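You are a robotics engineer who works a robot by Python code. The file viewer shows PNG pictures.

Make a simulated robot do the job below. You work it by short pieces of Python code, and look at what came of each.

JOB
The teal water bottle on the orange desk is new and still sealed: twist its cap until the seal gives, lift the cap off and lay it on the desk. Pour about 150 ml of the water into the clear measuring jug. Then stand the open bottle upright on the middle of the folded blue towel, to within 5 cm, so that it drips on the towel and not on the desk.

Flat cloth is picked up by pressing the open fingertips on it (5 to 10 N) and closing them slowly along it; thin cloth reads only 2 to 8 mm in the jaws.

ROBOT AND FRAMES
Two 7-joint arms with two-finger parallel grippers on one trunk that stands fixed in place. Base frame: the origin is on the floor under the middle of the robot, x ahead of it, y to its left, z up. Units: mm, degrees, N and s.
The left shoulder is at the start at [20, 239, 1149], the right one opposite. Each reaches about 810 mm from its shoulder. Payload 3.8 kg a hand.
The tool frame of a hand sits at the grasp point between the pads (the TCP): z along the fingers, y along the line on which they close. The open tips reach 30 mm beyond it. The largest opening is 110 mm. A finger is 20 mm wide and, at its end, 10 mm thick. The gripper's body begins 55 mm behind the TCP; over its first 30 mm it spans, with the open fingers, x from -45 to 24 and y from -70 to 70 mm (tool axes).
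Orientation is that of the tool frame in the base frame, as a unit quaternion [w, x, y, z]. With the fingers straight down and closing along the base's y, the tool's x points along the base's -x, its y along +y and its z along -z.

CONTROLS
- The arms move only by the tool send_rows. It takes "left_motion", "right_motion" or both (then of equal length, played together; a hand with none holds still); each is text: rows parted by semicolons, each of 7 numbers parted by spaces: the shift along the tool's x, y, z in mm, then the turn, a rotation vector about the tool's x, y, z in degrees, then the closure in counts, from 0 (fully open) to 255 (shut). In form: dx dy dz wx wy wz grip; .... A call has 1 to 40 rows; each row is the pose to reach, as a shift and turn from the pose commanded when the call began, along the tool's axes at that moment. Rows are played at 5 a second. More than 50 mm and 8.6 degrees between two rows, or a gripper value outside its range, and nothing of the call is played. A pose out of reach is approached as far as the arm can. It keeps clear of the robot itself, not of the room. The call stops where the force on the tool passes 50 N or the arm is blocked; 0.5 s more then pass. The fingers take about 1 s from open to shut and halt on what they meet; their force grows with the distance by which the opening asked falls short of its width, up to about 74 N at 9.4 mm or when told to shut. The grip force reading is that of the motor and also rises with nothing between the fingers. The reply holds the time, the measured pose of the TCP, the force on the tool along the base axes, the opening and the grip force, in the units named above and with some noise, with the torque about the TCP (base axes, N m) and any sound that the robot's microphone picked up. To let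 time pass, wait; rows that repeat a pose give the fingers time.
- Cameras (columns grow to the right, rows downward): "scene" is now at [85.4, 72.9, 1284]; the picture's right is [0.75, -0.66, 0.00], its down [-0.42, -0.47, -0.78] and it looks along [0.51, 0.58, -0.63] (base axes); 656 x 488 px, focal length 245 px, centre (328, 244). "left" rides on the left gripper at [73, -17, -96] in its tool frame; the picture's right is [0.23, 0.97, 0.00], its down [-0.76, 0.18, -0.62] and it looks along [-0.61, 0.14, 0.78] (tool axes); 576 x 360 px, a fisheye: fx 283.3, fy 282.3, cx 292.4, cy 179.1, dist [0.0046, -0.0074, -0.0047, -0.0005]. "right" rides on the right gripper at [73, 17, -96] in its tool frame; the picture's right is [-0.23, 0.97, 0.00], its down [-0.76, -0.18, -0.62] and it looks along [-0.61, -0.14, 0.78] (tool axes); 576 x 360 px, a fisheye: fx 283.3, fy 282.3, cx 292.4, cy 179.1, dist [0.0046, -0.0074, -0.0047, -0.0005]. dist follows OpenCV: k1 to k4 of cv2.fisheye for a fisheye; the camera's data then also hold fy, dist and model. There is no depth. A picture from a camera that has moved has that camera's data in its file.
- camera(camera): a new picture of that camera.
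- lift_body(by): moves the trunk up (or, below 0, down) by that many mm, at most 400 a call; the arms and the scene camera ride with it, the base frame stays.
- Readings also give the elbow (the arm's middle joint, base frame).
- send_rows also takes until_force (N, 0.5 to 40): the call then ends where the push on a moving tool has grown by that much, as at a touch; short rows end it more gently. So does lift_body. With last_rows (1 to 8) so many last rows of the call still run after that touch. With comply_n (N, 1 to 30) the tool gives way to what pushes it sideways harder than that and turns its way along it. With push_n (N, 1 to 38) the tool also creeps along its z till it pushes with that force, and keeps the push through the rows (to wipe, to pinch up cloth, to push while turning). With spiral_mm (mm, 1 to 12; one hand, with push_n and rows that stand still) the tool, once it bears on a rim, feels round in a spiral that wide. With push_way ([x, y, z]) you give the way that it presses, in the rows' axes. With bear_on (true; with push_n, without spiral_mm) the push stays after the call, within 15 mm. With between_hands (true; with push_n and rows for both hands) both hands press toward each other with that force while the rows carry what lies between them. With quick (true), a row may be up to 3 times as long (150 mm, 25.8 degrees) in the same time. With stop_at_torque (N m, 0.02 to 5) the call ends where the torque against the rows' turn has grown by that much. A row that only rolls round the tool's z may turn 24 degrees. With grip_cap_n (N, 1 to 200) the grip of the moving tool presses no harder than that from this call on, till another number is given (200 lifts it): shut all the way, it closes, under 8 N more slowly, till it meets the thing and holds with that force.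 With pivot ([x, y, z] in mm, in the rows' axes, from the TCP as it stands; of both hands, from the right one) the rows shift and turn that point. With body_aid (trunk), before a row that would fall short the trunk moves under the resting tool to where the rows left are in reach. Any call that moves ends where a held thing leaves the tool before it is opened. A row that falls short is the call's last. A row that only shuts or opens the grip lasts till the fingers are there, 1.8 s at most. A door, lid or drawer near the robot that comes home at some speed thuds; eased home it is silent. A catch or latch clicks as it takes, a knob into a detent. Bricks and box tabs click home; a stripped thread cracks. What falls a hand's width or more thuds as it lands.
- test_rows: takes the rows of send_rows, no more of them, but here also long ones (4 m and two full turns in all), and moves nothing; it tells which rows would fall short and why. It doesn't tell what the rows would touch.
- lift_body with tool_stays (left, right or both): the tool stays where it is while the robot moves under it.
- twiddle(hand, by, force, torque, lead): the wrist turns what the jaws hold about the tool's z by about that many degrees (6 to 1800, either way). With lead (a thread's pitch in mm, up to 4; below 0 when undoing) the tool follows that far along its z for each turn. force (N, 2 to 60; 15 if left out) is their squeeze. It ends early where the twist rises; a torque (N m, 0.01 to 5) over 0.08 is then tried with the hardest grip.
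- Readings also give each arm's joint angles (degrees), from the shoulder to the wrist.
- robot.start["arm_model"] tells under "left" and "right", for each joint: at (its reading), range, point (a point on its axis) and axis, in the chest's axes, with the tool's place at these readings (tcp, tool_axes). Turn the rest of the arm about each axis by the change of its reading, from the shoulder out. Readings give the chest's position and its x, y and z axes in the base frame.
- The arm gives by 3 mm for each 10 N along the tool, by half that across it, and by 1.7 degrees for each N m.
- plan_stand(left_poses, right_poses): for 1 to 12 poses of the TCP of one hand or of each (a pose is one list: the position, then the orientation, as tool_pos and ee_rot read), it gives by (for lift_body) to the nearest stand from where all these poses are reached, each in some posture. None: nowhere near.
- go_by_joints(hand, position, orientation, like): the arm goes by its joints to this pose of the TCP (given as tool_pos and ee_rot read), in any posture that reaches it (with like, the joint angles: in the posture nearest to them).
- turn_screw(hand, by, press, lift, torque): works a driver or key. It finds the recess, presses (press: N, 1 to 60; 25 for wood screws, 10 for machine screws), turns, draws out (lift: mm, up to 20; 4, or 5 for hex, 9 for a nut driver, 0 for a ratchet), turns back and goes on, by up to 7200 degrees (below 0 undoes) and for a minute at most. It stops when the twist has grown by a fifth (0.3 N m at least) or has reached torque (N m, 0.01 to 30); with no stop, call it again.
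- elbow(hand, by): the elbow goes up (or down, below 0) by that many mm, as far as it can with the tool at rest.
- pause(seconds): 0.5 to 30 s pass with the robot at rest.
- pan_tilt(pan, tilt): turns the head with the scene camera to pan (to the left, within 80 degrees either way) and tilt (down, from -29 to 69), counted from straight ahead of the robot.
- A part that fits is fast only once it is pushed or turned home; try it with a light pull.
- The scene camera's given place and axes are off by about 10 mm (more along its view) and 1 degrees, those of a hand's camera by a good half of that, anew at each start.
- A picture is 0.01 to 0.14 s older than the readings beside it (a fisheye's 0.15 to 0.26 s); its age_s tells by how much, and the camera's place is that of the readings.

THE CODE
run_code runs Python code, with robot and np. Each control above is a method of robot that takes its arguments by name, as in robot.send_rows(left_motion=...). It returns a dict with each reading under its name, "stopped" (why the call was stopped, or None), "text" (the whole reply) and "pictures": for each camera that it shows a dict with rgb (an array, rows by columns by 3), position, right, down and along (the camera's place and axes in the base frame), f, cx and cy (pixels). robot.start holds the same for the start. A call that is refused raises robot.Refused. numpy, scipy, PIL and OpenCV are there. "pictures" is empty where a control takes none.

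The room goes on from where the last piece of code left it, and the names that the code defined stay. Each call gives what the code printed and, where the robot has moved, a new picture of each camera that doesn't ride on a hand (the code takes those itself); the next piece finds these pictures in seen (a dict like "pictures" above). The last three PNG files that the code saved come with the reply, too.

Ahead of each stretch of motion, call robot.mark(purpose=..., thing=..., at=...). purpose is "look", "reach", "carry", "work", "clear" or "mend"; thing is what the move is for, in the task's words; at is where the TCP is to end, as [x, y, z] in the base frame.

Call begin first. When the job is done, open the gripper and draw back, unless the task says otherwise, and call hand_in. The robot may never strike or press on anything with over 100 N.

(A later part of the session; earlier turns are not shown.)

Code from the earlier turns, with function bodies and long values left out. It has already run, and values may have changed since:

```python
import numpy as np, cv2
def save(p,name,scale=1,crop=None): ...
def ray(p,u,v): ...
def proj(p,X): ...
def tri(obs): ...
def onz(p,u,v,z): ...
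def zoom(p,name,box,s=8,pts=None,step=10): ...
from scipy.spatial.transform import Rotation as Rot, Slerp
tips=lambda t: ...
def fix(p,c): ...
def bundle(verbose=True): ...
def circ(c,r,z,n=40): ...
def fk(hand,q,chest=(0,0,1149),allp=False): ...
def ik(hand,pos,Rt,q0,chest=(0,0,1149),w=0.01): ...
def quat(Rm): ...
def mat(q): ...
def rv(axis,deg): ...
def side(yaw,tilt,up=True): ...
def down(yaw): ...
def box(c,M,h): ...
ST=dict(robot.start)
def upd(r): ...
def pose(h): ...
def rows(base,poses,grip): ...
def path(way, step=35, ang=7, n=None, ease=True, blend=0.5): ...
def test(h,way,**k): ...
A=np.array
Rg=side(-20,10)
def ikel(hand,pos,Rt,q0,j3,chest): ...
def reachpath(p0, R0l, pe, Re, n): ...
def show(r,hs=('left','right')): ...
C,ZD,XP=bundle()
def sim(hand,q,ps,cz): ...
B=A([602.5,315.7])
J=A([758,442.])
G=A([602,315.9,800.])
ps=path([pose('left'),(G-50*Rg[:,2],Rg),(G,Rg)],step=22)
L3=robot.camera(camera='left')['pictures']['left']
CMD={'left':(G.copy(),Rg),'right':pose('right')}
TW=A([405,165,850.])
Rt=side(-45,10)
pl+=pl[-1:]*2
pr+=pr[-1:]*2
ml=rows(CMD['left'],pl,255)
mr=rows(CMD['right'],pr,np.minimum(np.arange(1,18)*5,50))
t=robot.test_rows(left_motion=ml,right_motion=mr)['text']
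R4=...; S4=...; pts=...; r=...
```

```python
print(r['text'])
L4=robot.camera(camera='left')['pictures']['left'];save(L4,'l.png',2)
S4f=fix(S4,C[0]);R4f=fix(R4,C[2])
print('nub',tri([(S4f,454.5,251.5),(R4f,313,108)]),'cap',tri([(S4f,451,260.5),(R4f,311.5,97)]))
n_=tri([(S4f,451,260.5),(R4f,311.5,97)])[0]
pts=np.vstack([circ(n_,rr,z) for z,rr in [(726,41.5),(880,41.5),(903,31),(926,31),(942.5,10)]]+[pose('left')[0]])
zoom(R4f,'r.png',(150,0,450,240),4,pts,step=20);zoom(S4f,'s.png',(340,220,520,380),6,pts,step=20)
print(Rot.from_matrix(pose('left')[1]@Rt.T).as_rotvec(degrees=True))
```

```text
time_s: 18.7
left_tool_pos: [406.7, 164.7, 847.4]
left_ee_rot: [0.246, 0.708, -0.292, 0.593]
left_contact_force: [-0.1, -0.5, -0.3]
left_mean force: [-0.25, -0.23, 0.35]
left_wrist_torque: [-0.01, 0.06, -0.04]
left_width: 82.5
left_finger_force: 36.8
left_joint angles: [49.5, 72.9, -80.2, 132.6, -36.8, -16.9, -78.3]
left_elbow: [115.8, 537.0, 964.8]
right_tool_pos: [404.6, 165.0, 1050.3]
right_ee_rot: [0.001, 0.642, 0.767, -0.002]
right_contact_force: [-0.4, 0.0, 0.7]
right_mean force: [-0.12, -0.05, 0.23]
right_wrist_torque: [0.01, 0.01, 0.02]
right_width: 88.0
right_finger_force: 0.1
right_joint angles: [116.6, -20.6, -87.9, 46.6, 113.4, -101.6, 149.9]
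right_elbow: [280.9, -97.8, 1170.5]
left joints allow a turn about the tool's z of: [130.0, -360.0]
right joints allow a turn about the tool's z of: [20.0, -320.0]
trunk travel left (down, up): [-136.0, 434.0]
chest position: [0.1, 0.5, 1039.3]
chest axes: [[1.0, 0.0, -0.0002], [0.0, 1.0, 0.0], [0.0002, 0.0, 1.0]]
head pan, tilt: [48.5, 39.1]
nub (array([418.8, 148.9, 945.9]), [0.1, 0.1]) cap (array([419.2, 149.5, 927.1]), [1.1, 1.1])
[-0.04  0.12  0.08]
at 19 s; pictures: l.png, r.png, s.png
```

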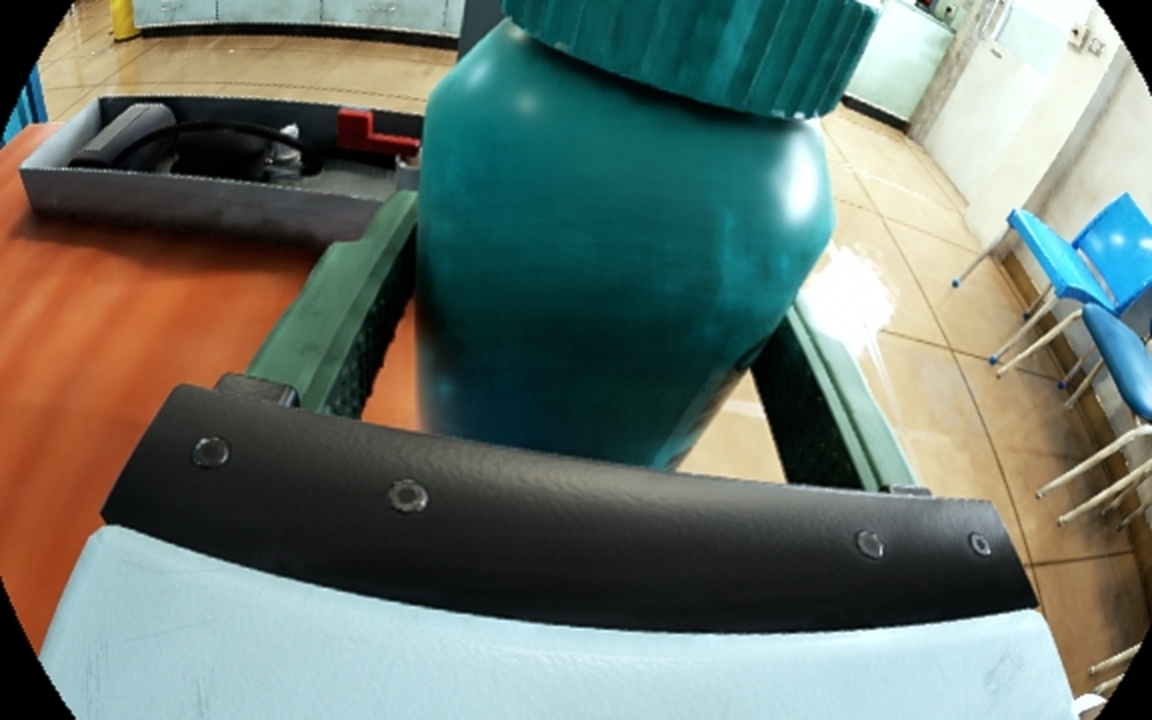

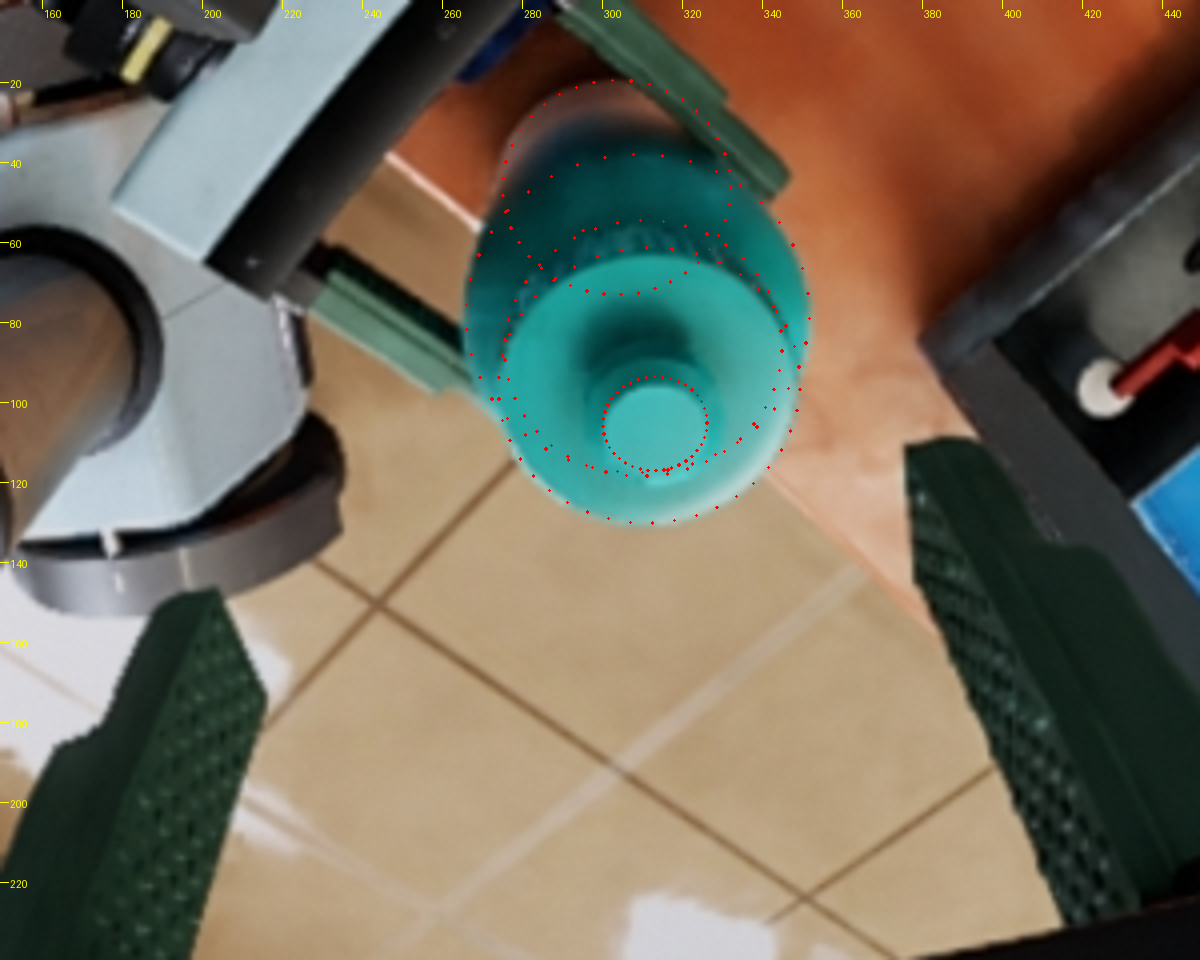

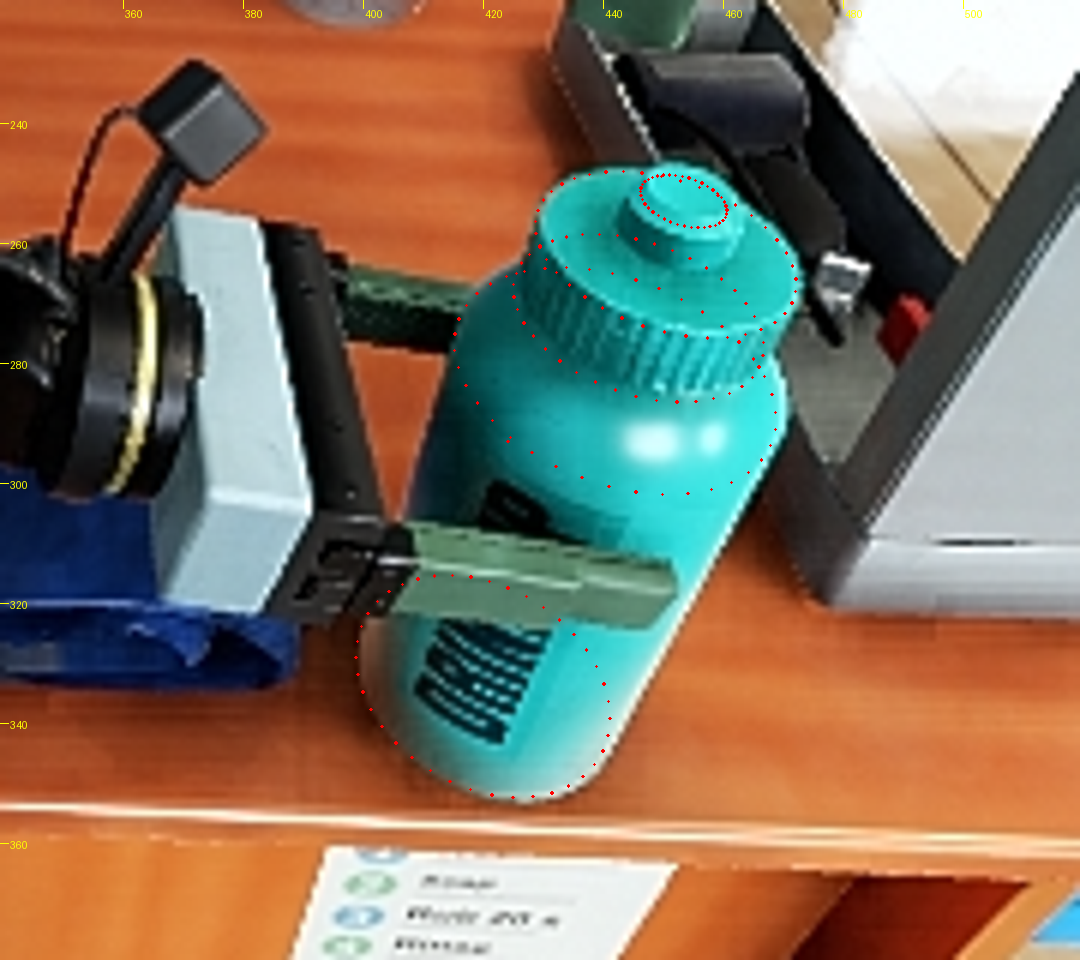

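```python
B2=A([419.5,150.3]);G2=A([419.3,150.7,806.])
ps=path([pose('left'),(G2,Rt)],step=14)
print(sim('left',A(ST['left_joint angles']),ps,1039)[-1])
robot.mark(purpose='mend',thing='teal water bottle',at=G2.tolist())
ps=[pose('left')]+ps
r=upd(robot.send_rows(left_motion=rows(pose('left'),ps,15)));show(r,['left'])
R5=robot.camera(camera='right')['pictures']['right'];S5=robot.camera(camera='scene')['pictures']['scene'];L5=robot.camera(camera='left')['pictures']['left']
pts=np.vstack([circ(B2,rr,z) for z,rr in [(726,41.5),(880,41.5),(905,31),(927,31),(945,10)]]+[pose('left')[0]])
zoom(fix(R5,C[2]),'r.png',(150,0,450,240),4,pts,step=20);zoom(fix(S5,C[0]),'s.png',(300,220,520,380),5,pts,step=20)
zoom(fix(L5,C[1]),'l.png',(0,0,576,360),2,np.vstack([pts,circ(B2,41.5,806),circ(B2,41.5,850)]),step=40)
```

```text
(array([ 42.25,  66.11, -77.35, 125.65, -46.04, -16.78, -74.47]), np.float64(0.007913567747337443), array([130.26, 521.88, 927.21]))
t 21.2 stopped: None chest [-0.1, 0.5, 1039.6]
left [418.4, 152.0, 808.6] F [0.6, -0.7, 0.9] T [0.05, -0.01, -0.01] w 103.8 g 0.0 
   q [44.1, 66.7, -79.4, 126.2, -46.7, -17.4, -73.2] el [132.9, 520.8, 932.8]
left joints allow a turn about the tool's z of [120.0, -360.0]
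at 21 s; pictures: scene, r.png, s.png, l.png
```

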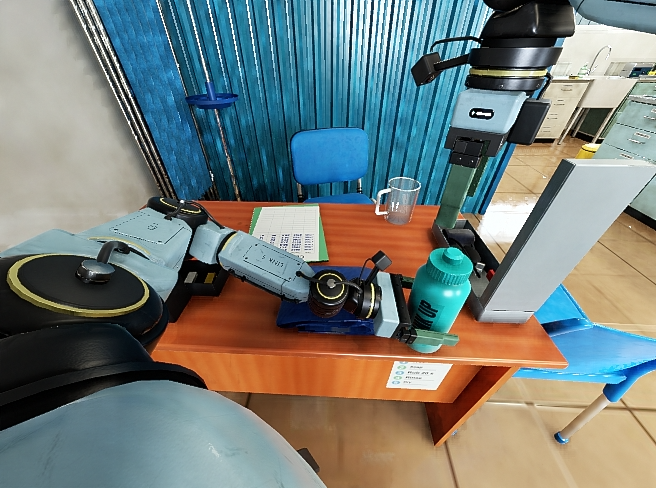

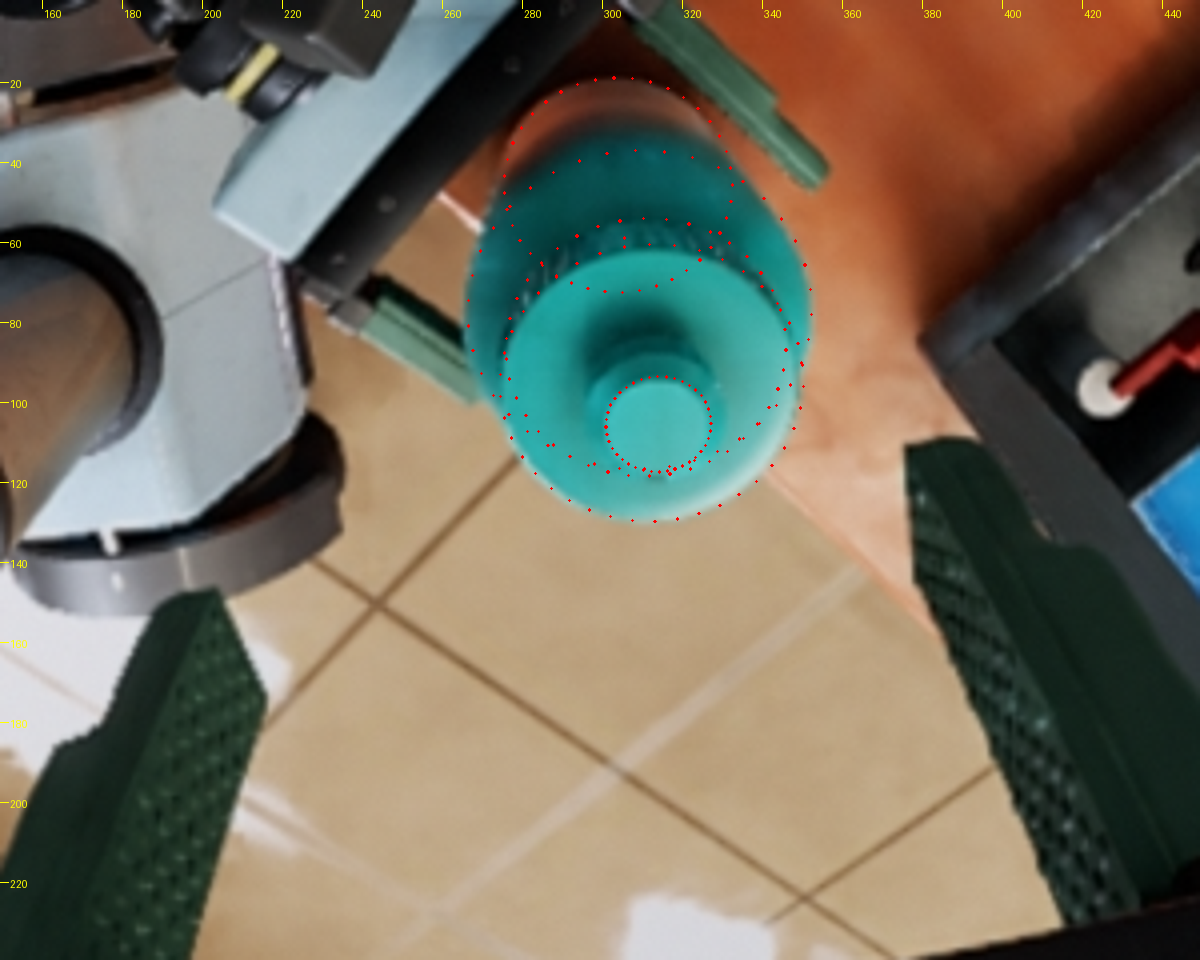

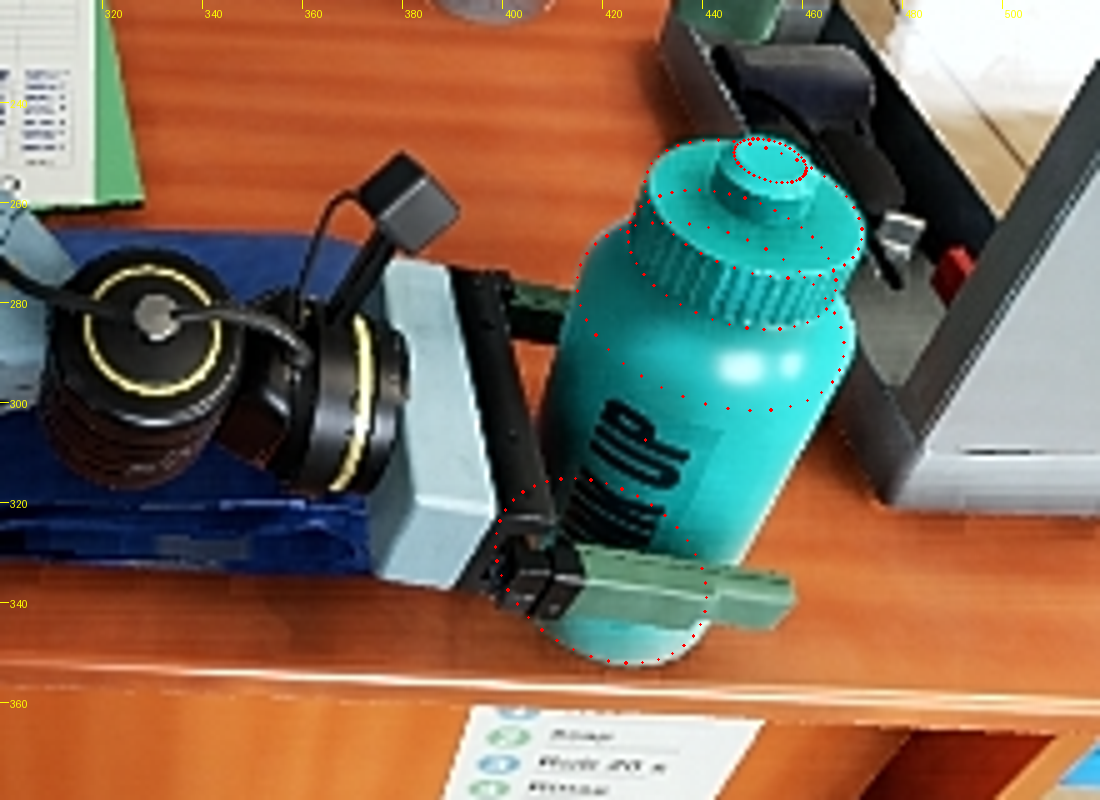

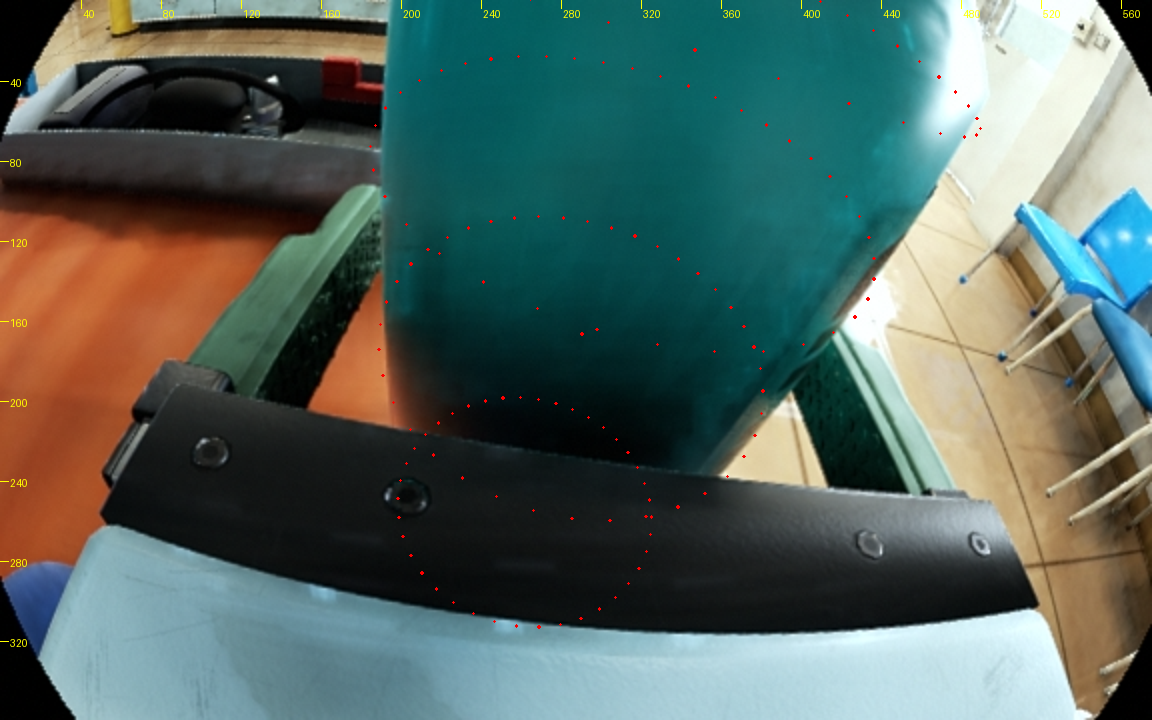

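```python
r=upd(robot.send_rows(left_motion='0 0 0 0 0 0 255',grip_cap_n=200));show(r,['left'])
R6=robot.camera(camera='right')['pictures']['right'];L6=robot.camera(camera='left')['pictures']['left']
zoom(fix(R6,C[2]),'r.png',(200,0,400,140),6,pts,step=20);save(L6,'l.png',2)
```

```text
t 22.2 stopped: None chest [-0.0, 0.5, 1039.6]
left [418.5, 152.2, 808.5] F [-0.4, 0.1, 1.0] T [0.13, 0.1, -0.02] w 81.5 g 73.3 
   q [43.6, 66.6, -79.0, 126.1, -47.4, -17.3, -72.8] el [132.2, 519.9, 930.4]
left_mean force [0.23, 0.18, 0.78]
right_mean force [-0.05, -0.14, 0.08]
left joints allow a turn about the tool's z of [120.0, -360.0]
at 22 s; pictures: scene, r.png, l.png
```

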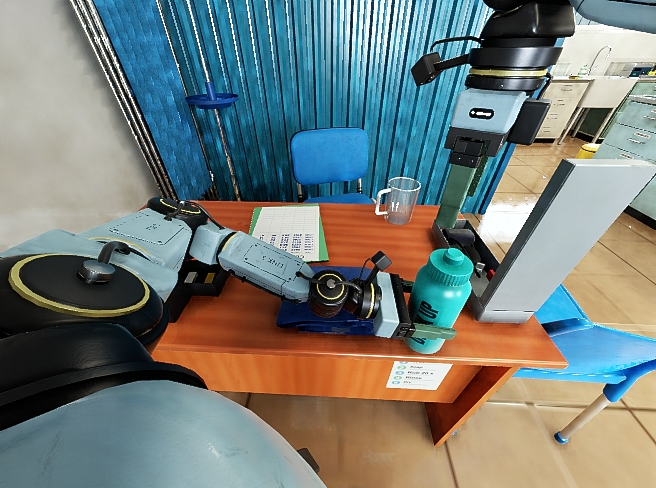

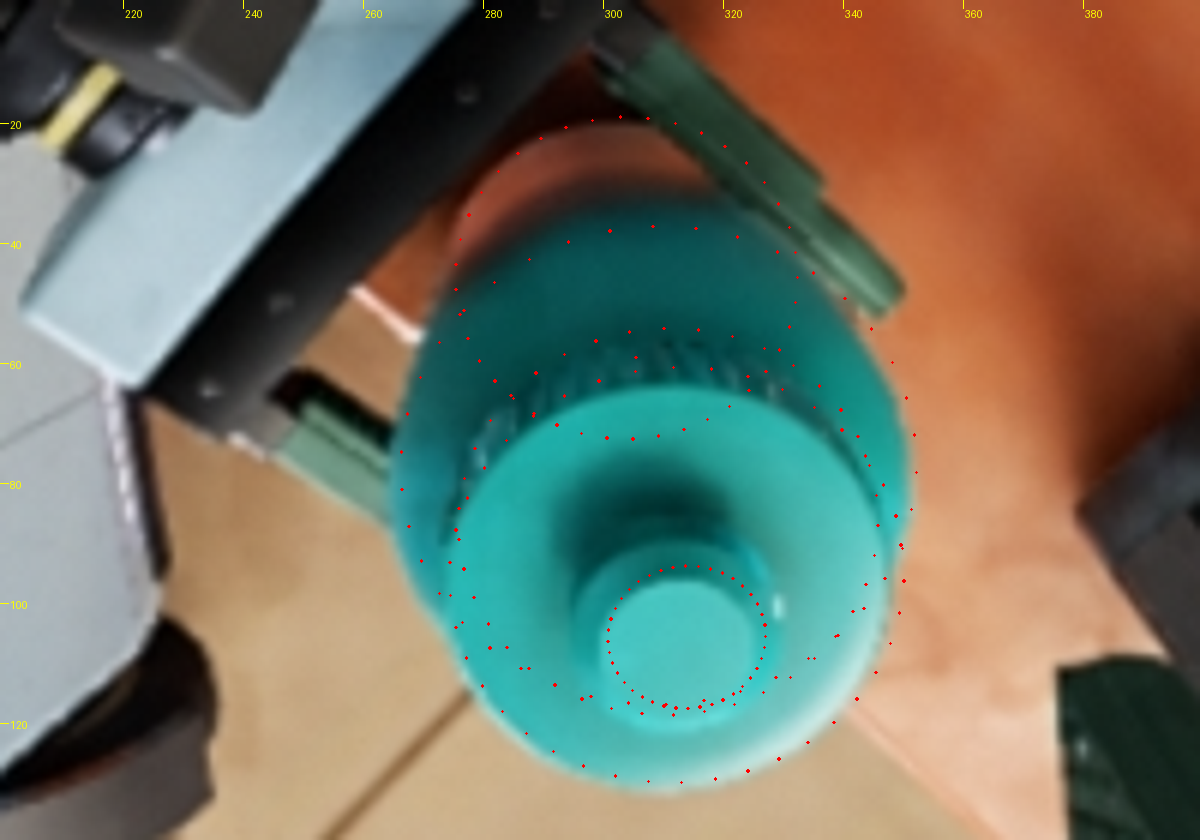

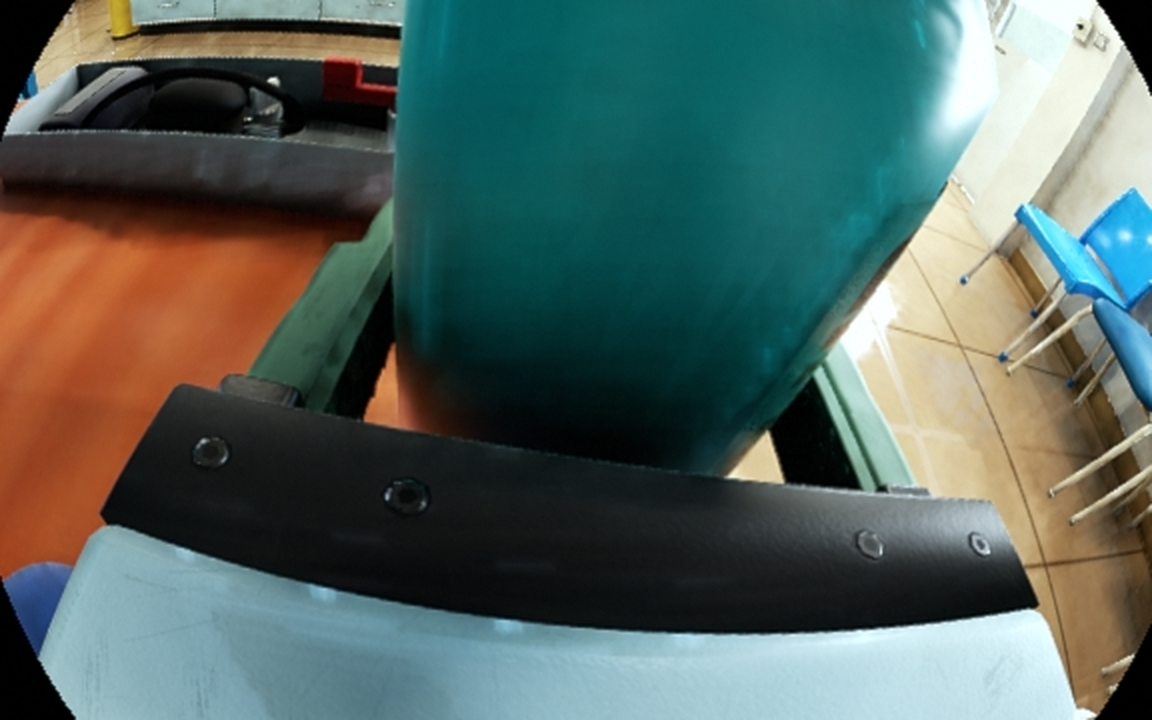

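```python
b=pose('left');GR=b  # pose at the grip, bottle standing on the desk
T2=b[0]+[3,5,15]
robot.mark(purpose='mend',thing='teal water bottle',at=T2.tolist())
ps=[(b[0]+[0,0,4],b[1]),(b[0]+[1,2,10],b[1])]+[(T2,b[1])]*5
r=upd(robot.send_rows(left_motion=rows(b,ps,255)));show(r,['left']);CMD['left']=ps[-1]
R7=robot.camera(camera='right')['pictures']['right'];L7=robot.camera(camera='left')['pictures']['left'];S7=robot.camera(camera='scene')['pictures']['scene']
B2=A([419,149.5])
def bpts(h_r):
    p,Rr=pose('left');Mb=Rr@GR[1].T
    return np.vstack([(circ(B2,rr,z)-GR[0])@Mb.T+p for z,rr in h_r])
BM=[(726,41.5),(880,41.5),(905,31),(927,31),(945,10)]
zoom(fix(R7,C[2]),'r.png',(200,0,400,160),6,bpts(BM),step=20);save(L7,'l.png',2);zoom(fix(S7,C[0]),'s.png',(340,220,520,380),6,bpts(BM),step=20)
```

```text
t 23.7 stopped: None chest [0.2, 0.6, 1039.6]
left [420.8, 159.2, 823.3] F [0.2, -1.0, -4.5] T [0.01, 0.04, -0.01] w 81.5 g 73.7 
   q [46.6, 68.4, -79.7, 127.3, -43.8, -16.6, -74.1] el [129.9, 531.0, 940.0]
left_mean force [-0.27, 0.13, -3.87]
right_mean force [-0.15, 0.0, -0.19]
left joints allow a turn about the tool's z of [130.0, -360.0]
at 24 s; pictures: scene, r.png, l.png, s.png
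```

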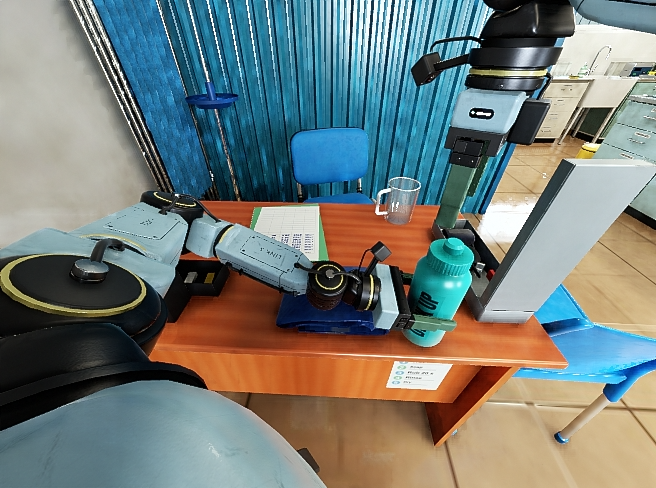

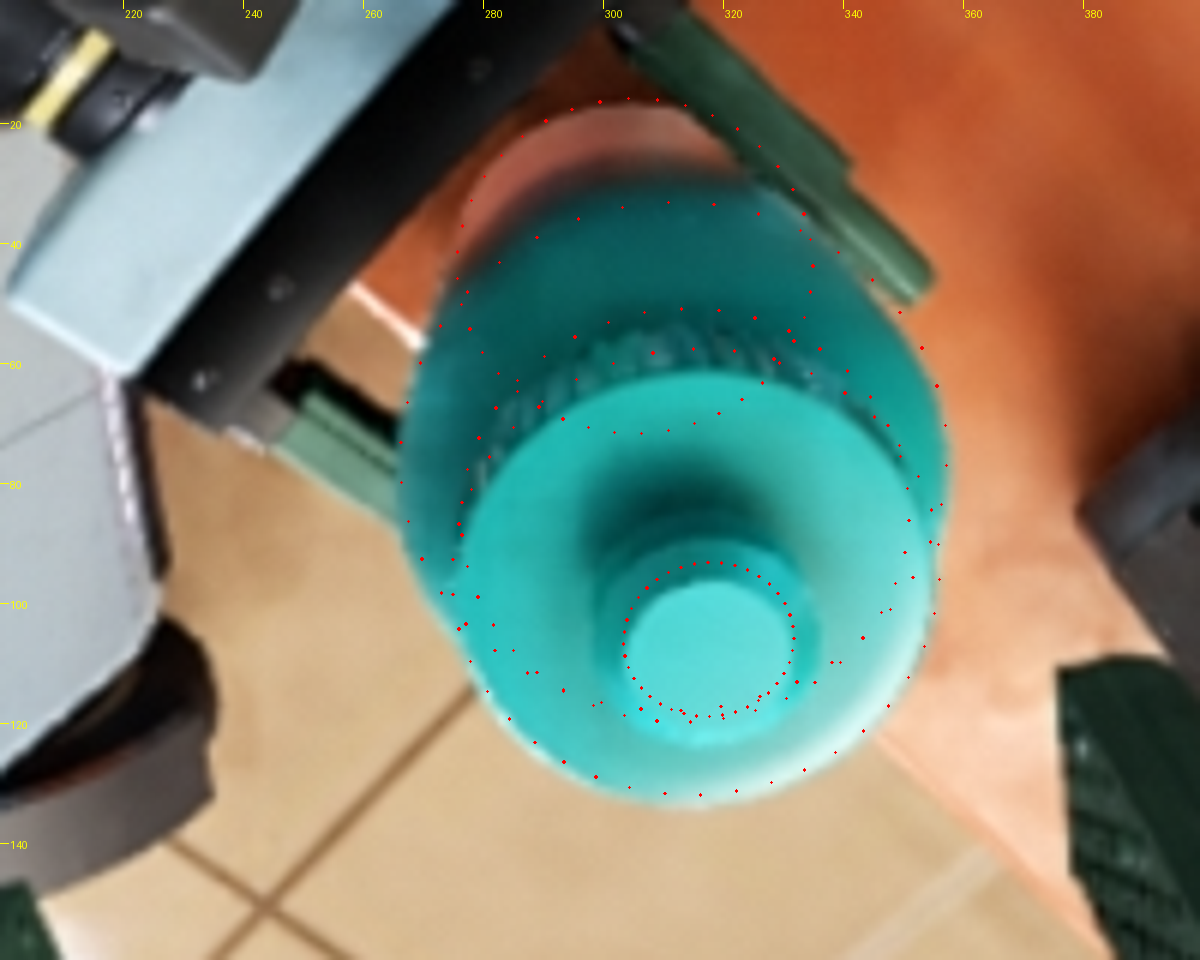

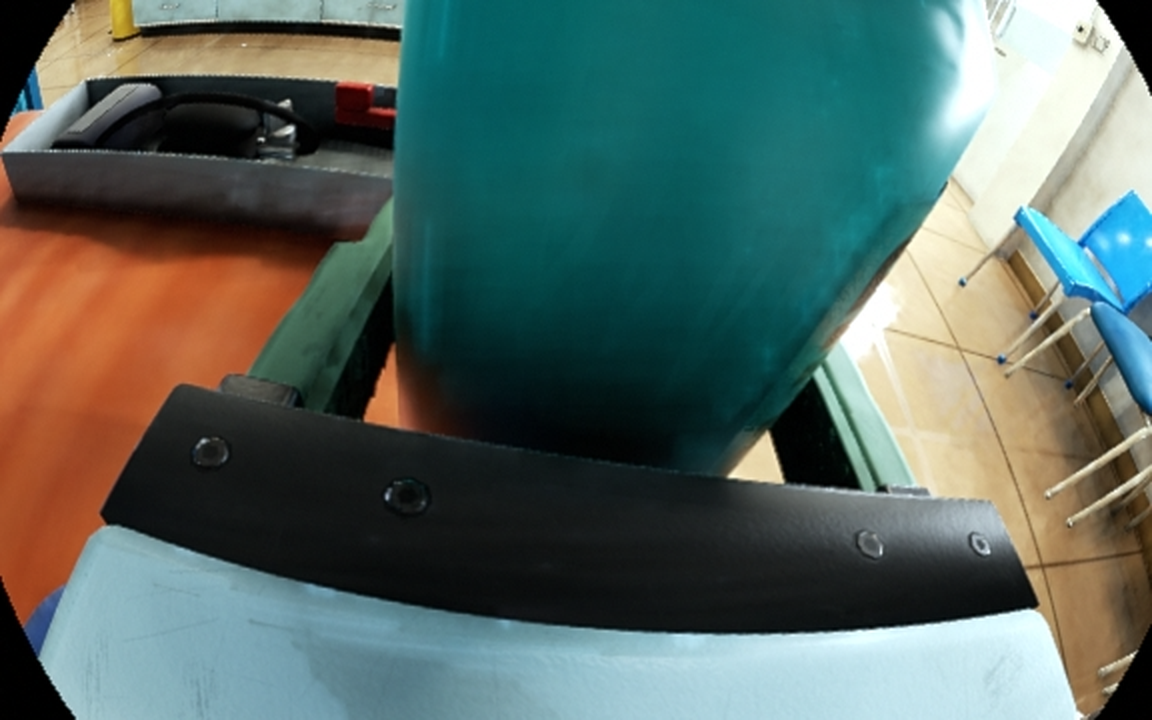

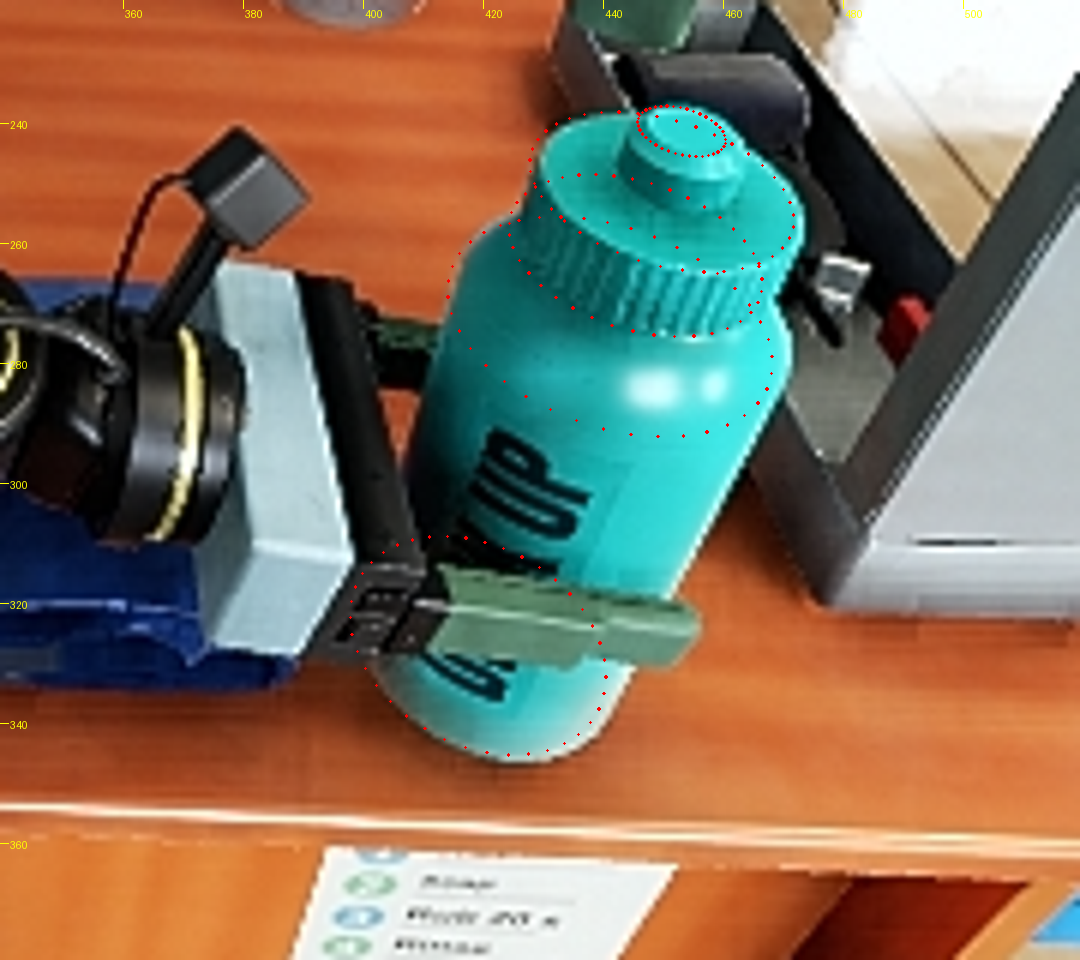

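```python
CP=A([421.6,155.4,953.])
robot.mark(purpose='reach',thing='cap of the water bottle',at=CP.tolist())
b=pose('right')
ps=path([b,(CP+[0,0,45],down(-88)),(CP,down(-88))],step=18)
m=rows(b,ps,60);t=robot.test_rows(right_motion=m)['text'];print(t)
if t.startswith('every'):
    r=upd(robot.send_rows(right_motion=m));show(r)
    R8=robot.camera(camera='right')['pictures']['right'];S8=robot.camera(camera='scene')['pictures']['scene']
    p=pose('right')[0];pp=np.vstack([circ(p,31,942),circ(p,31,920),circ(p,10,960.5)])
    zoom(fix(R8,C[2]),'r.png',(150,40,450,260),4,pp,step=20);zoom(fix(S8,C[0]),'s.png',(340,180,520,360),6,pp,step=20)
```

```text
every row is in reach
t 25.5 stopped: None chest [0.2, 0.6, 1039.7]
left [420.8, 159.2, 823.2] F [0.1, 0.4, -4.4] T [0.02, 0.01, -0.01] w 81.5 g 73.3 
   q [46.6, 68.4, -79.7, 127.3, -43.8, -16.6, -74.1] el [129.9, 531.0, 940.0]
right [422.2, 153.6, 952.0] F [0.5, 0.1, -0.3] T [0.0, -0.01, -0.01] w 83.9 g 0.0 
   q [107.6, -15.7, -95.0, 58.2, 109.4, -90.8, 161.5] el [309.0, -123.3, 1127.7]
right joints allow a turn about the tool's z of [10.0, -330.0]
at 26 s; pictures: scene, r.png, s.png
```

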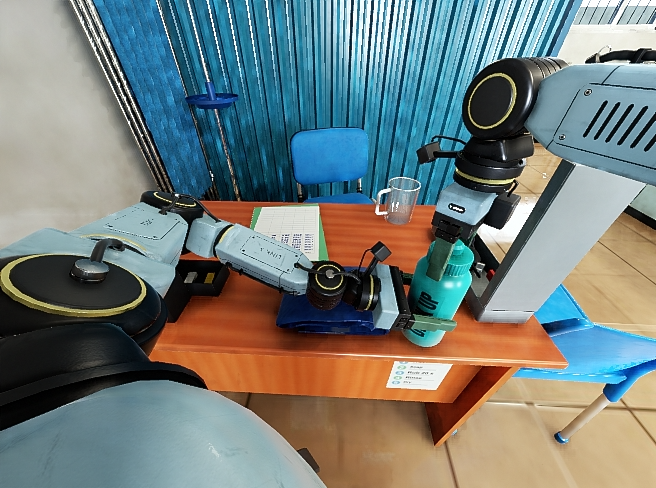

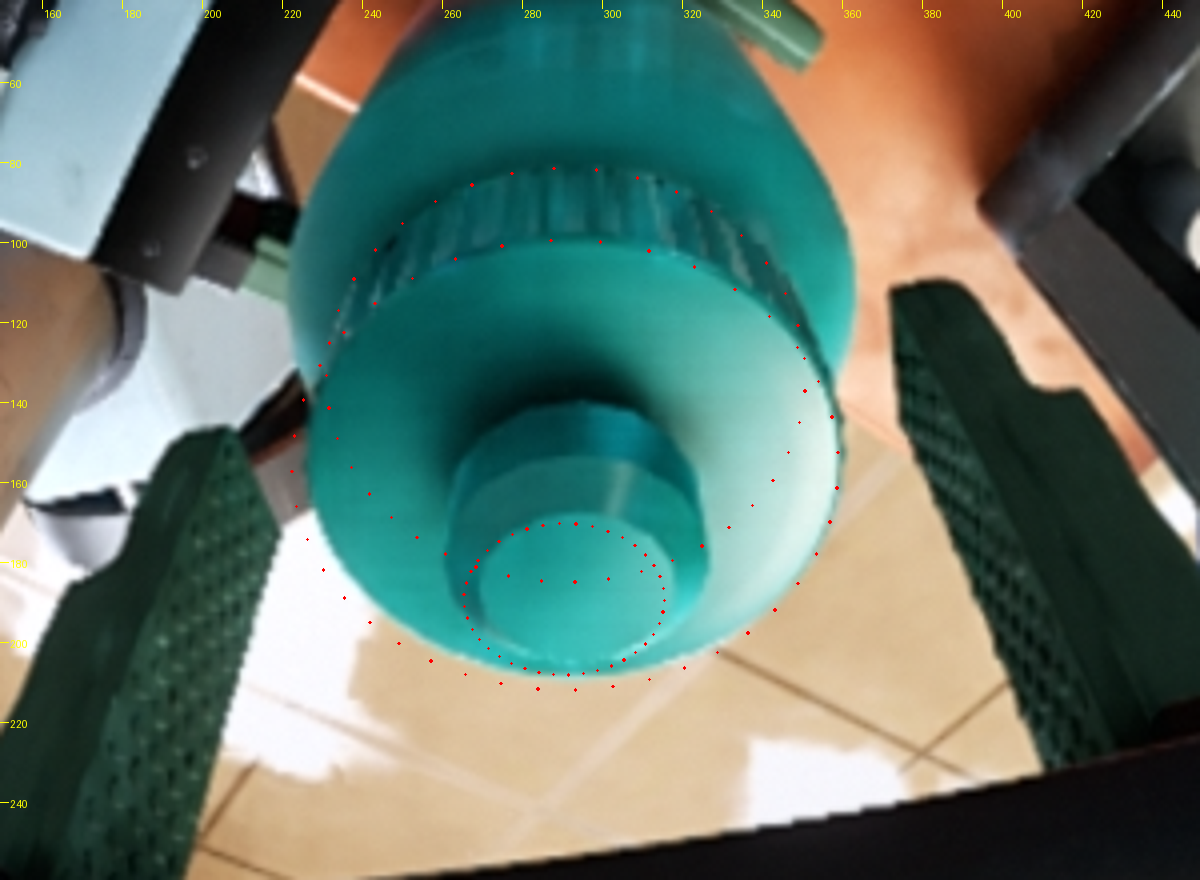

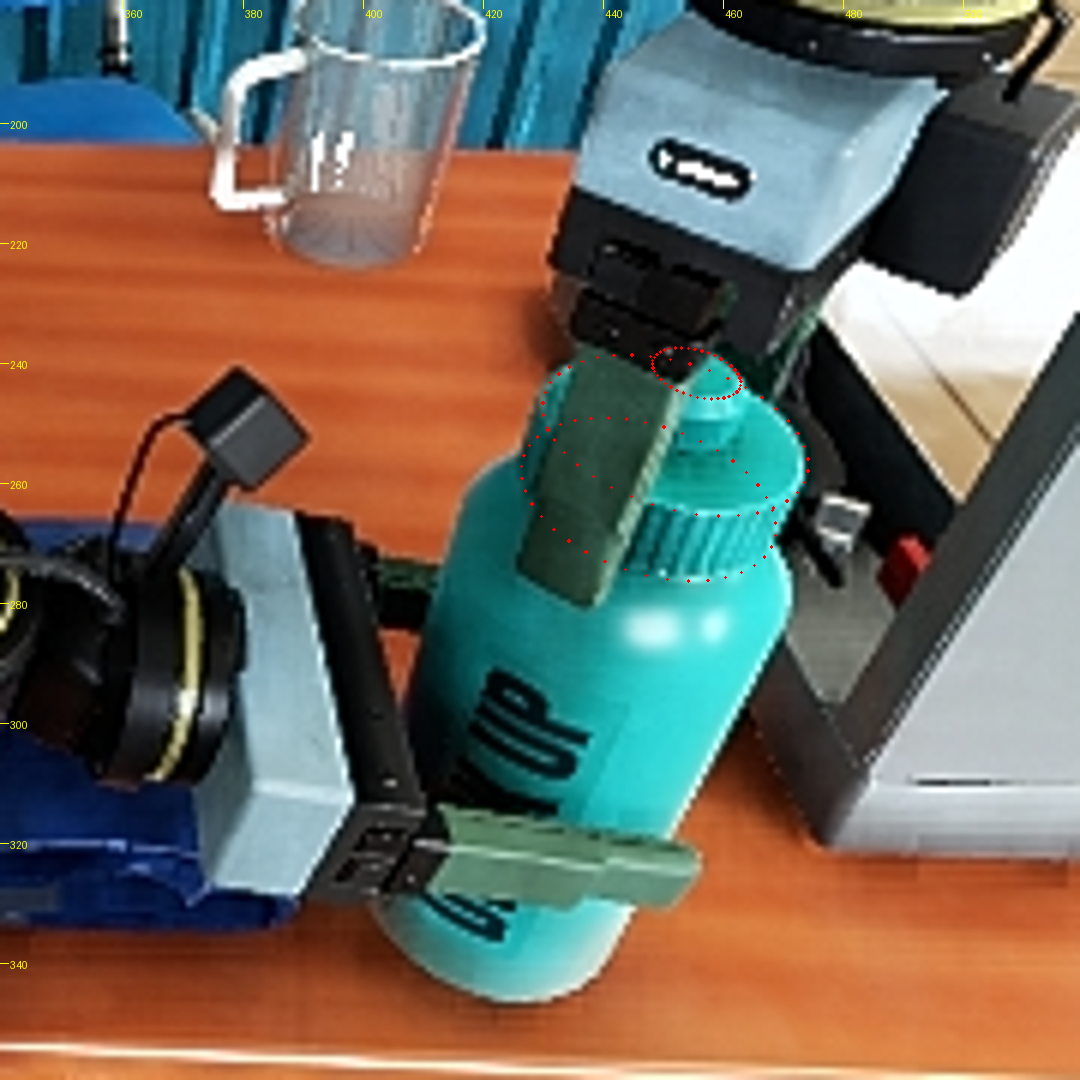

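```python
robot.mark(purpose='work',thing='cap of the water bottle',at=CP.tolist())
r=upd(robot.send_rows(right_motion='0 0 0 0 0 0 255'));show(r)
if 54<r['right_width']<66 and np.linalg.norm(r['right_contact_force'])<15:
    m='; '.join('0 0 %.2f 0 0 %.1f 255'%(-a/360*3,-a) for a in(4,10,18,28,40,54,70))
    r=upd(robot.send_rows(right_motion=m));show(r)
    R9=robot.camera(camera='right')['pictures']['right'];L9=robot.camera(camera='left')['pictures']['left']
    save(R9,'r.png',2);save(L9,'l.png',2)
```

```text
t 26.6 stopped: None chest [0.3, 0.5, 1039.7]
left [420.5, 159.2, 823.1] F [-0.6, 1.5, -5.7] T [0.0, -0.06, -0.03] w 81.5 g 73.3 
   q [46.2, 68.4, -79.3, 127.3, -44.4, -16.5, -73.7] el [129.6, 529.3, 941.7]
right [422.7, 154.2, 952.9] F [1.4, -2.2, 1.1] T [-0.14, -0.14, 0.05] w 60.2 g 73.8 
   q [107.6, -15.9, -95.0, 57.8, 109.3, -90.9, 161.4] el [310.8, -121.8, 1131.5]
left_mean force [-0.86, 0.68, -4.87]
right_mean force [1.11, -0.66, 0.64]
right joints allow a turn about the tool's z of [10.0, -330.0]
t 28.5 stopped: None chest [0.3, 0.7, 1039.5]
left [419.8, 157.8, 822.2] F [-2.8, 1.9, -7.1] T [-0.05, -0.26, 0.08] w 81.5 g 73.7 
   q [45.9, 68.4, -79.2, 127.4, -44.8, -16.8, -73.7] el [129.6, 529.3, 941.7]
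right [422.8, 154.1, 952.6] F [2.4, -0.7, 2.3] T [-0.09, -0.06, -0.08] w 60.2 g 73.7 
   q [104.4, -15.7, -89.7, 58.0, 103.2, -94.0, 92.5] el [313.4, -124.4, 1114.6]
right joints allow a turn about the tool's z of [80.0, -260.0]
at 28 s; pictures: scene, r.png, l.png
```

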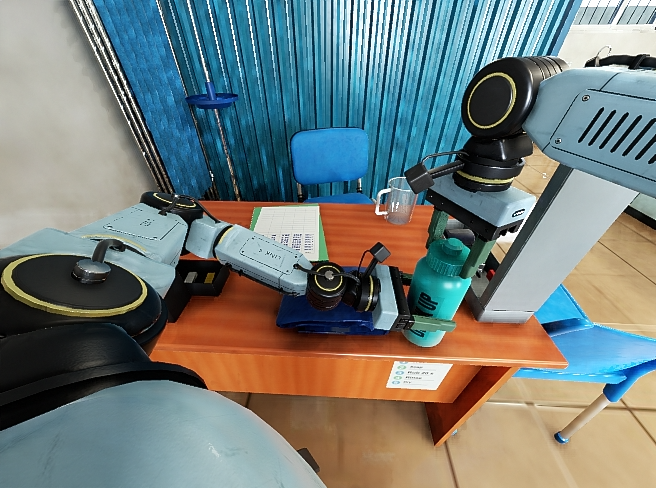

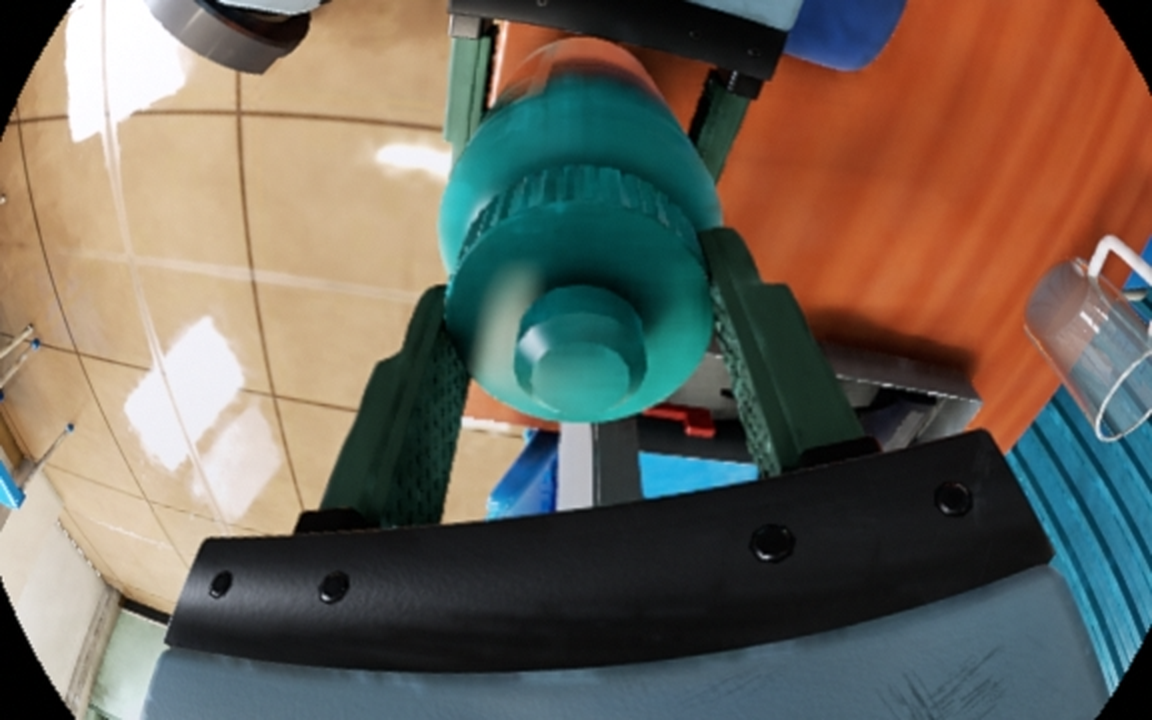

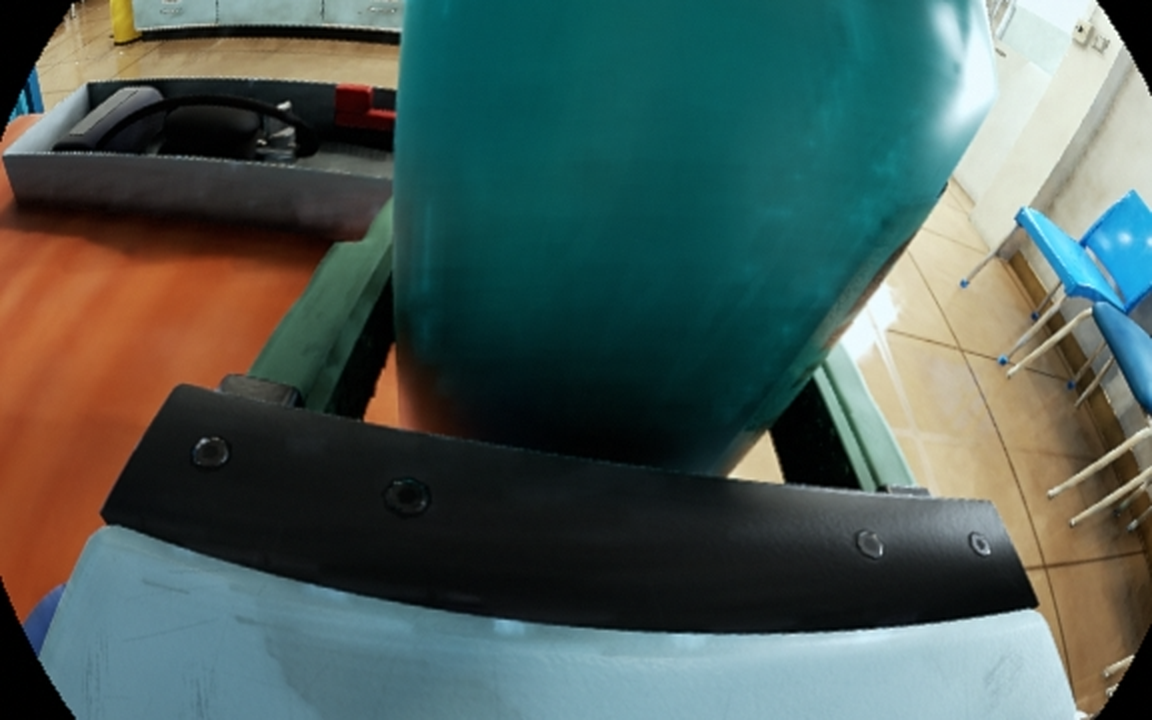

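```python
an=[10,28,48,68,88,108,128,148,168,188,208,226,242,252]
m='; '.join('0 0 %.2f 0 0 %.1f 255'%(-a/252*4,-a) for a in an)
t=robot.test_rows(right_motion=m)['text'];print(t)
if t.startswith('every'):
    r=upd(robot.send_rows(right_motion=m));show(r)
    R10=robot.camera(camera='right')['pictures']['right'];S10=robot.camera(camera='scene')['pictures']['scene']
    save(R10,'r.png',2);zoom(fix(S10,C[0]),'s.png',(340,180,520,360),6,step=20)
```

```text
every row is in reach
t 32.1 stopped: None chest [0.2, 0.5, 1039.2]
left [420.9, 156.8, 822.7] F [0.7, 0.1, -3.6] T [0.02, -0.01, 0.0] w 81.5 g 73.7 
   q [46.7, 68.4, -79.7, 127.4, -43.7, -16.6, -74.2] el [129.4, 527.6, 945.2]
right [422.0, 154.2, 956.2] F [0.1, 1.0, 0.1] T [0.01, -0.01, -0.03] w 60.2 g 74.6 
   q [99.3, -16.0, -80.8, 58.0, 94.0, -100.0, -158.9] el [316.7, -116.6, 1091.1]
right joints allow a turn about the tool's z of [330.0, -10.0]
at 32 s; pictures: scene, r.png, s.png
```

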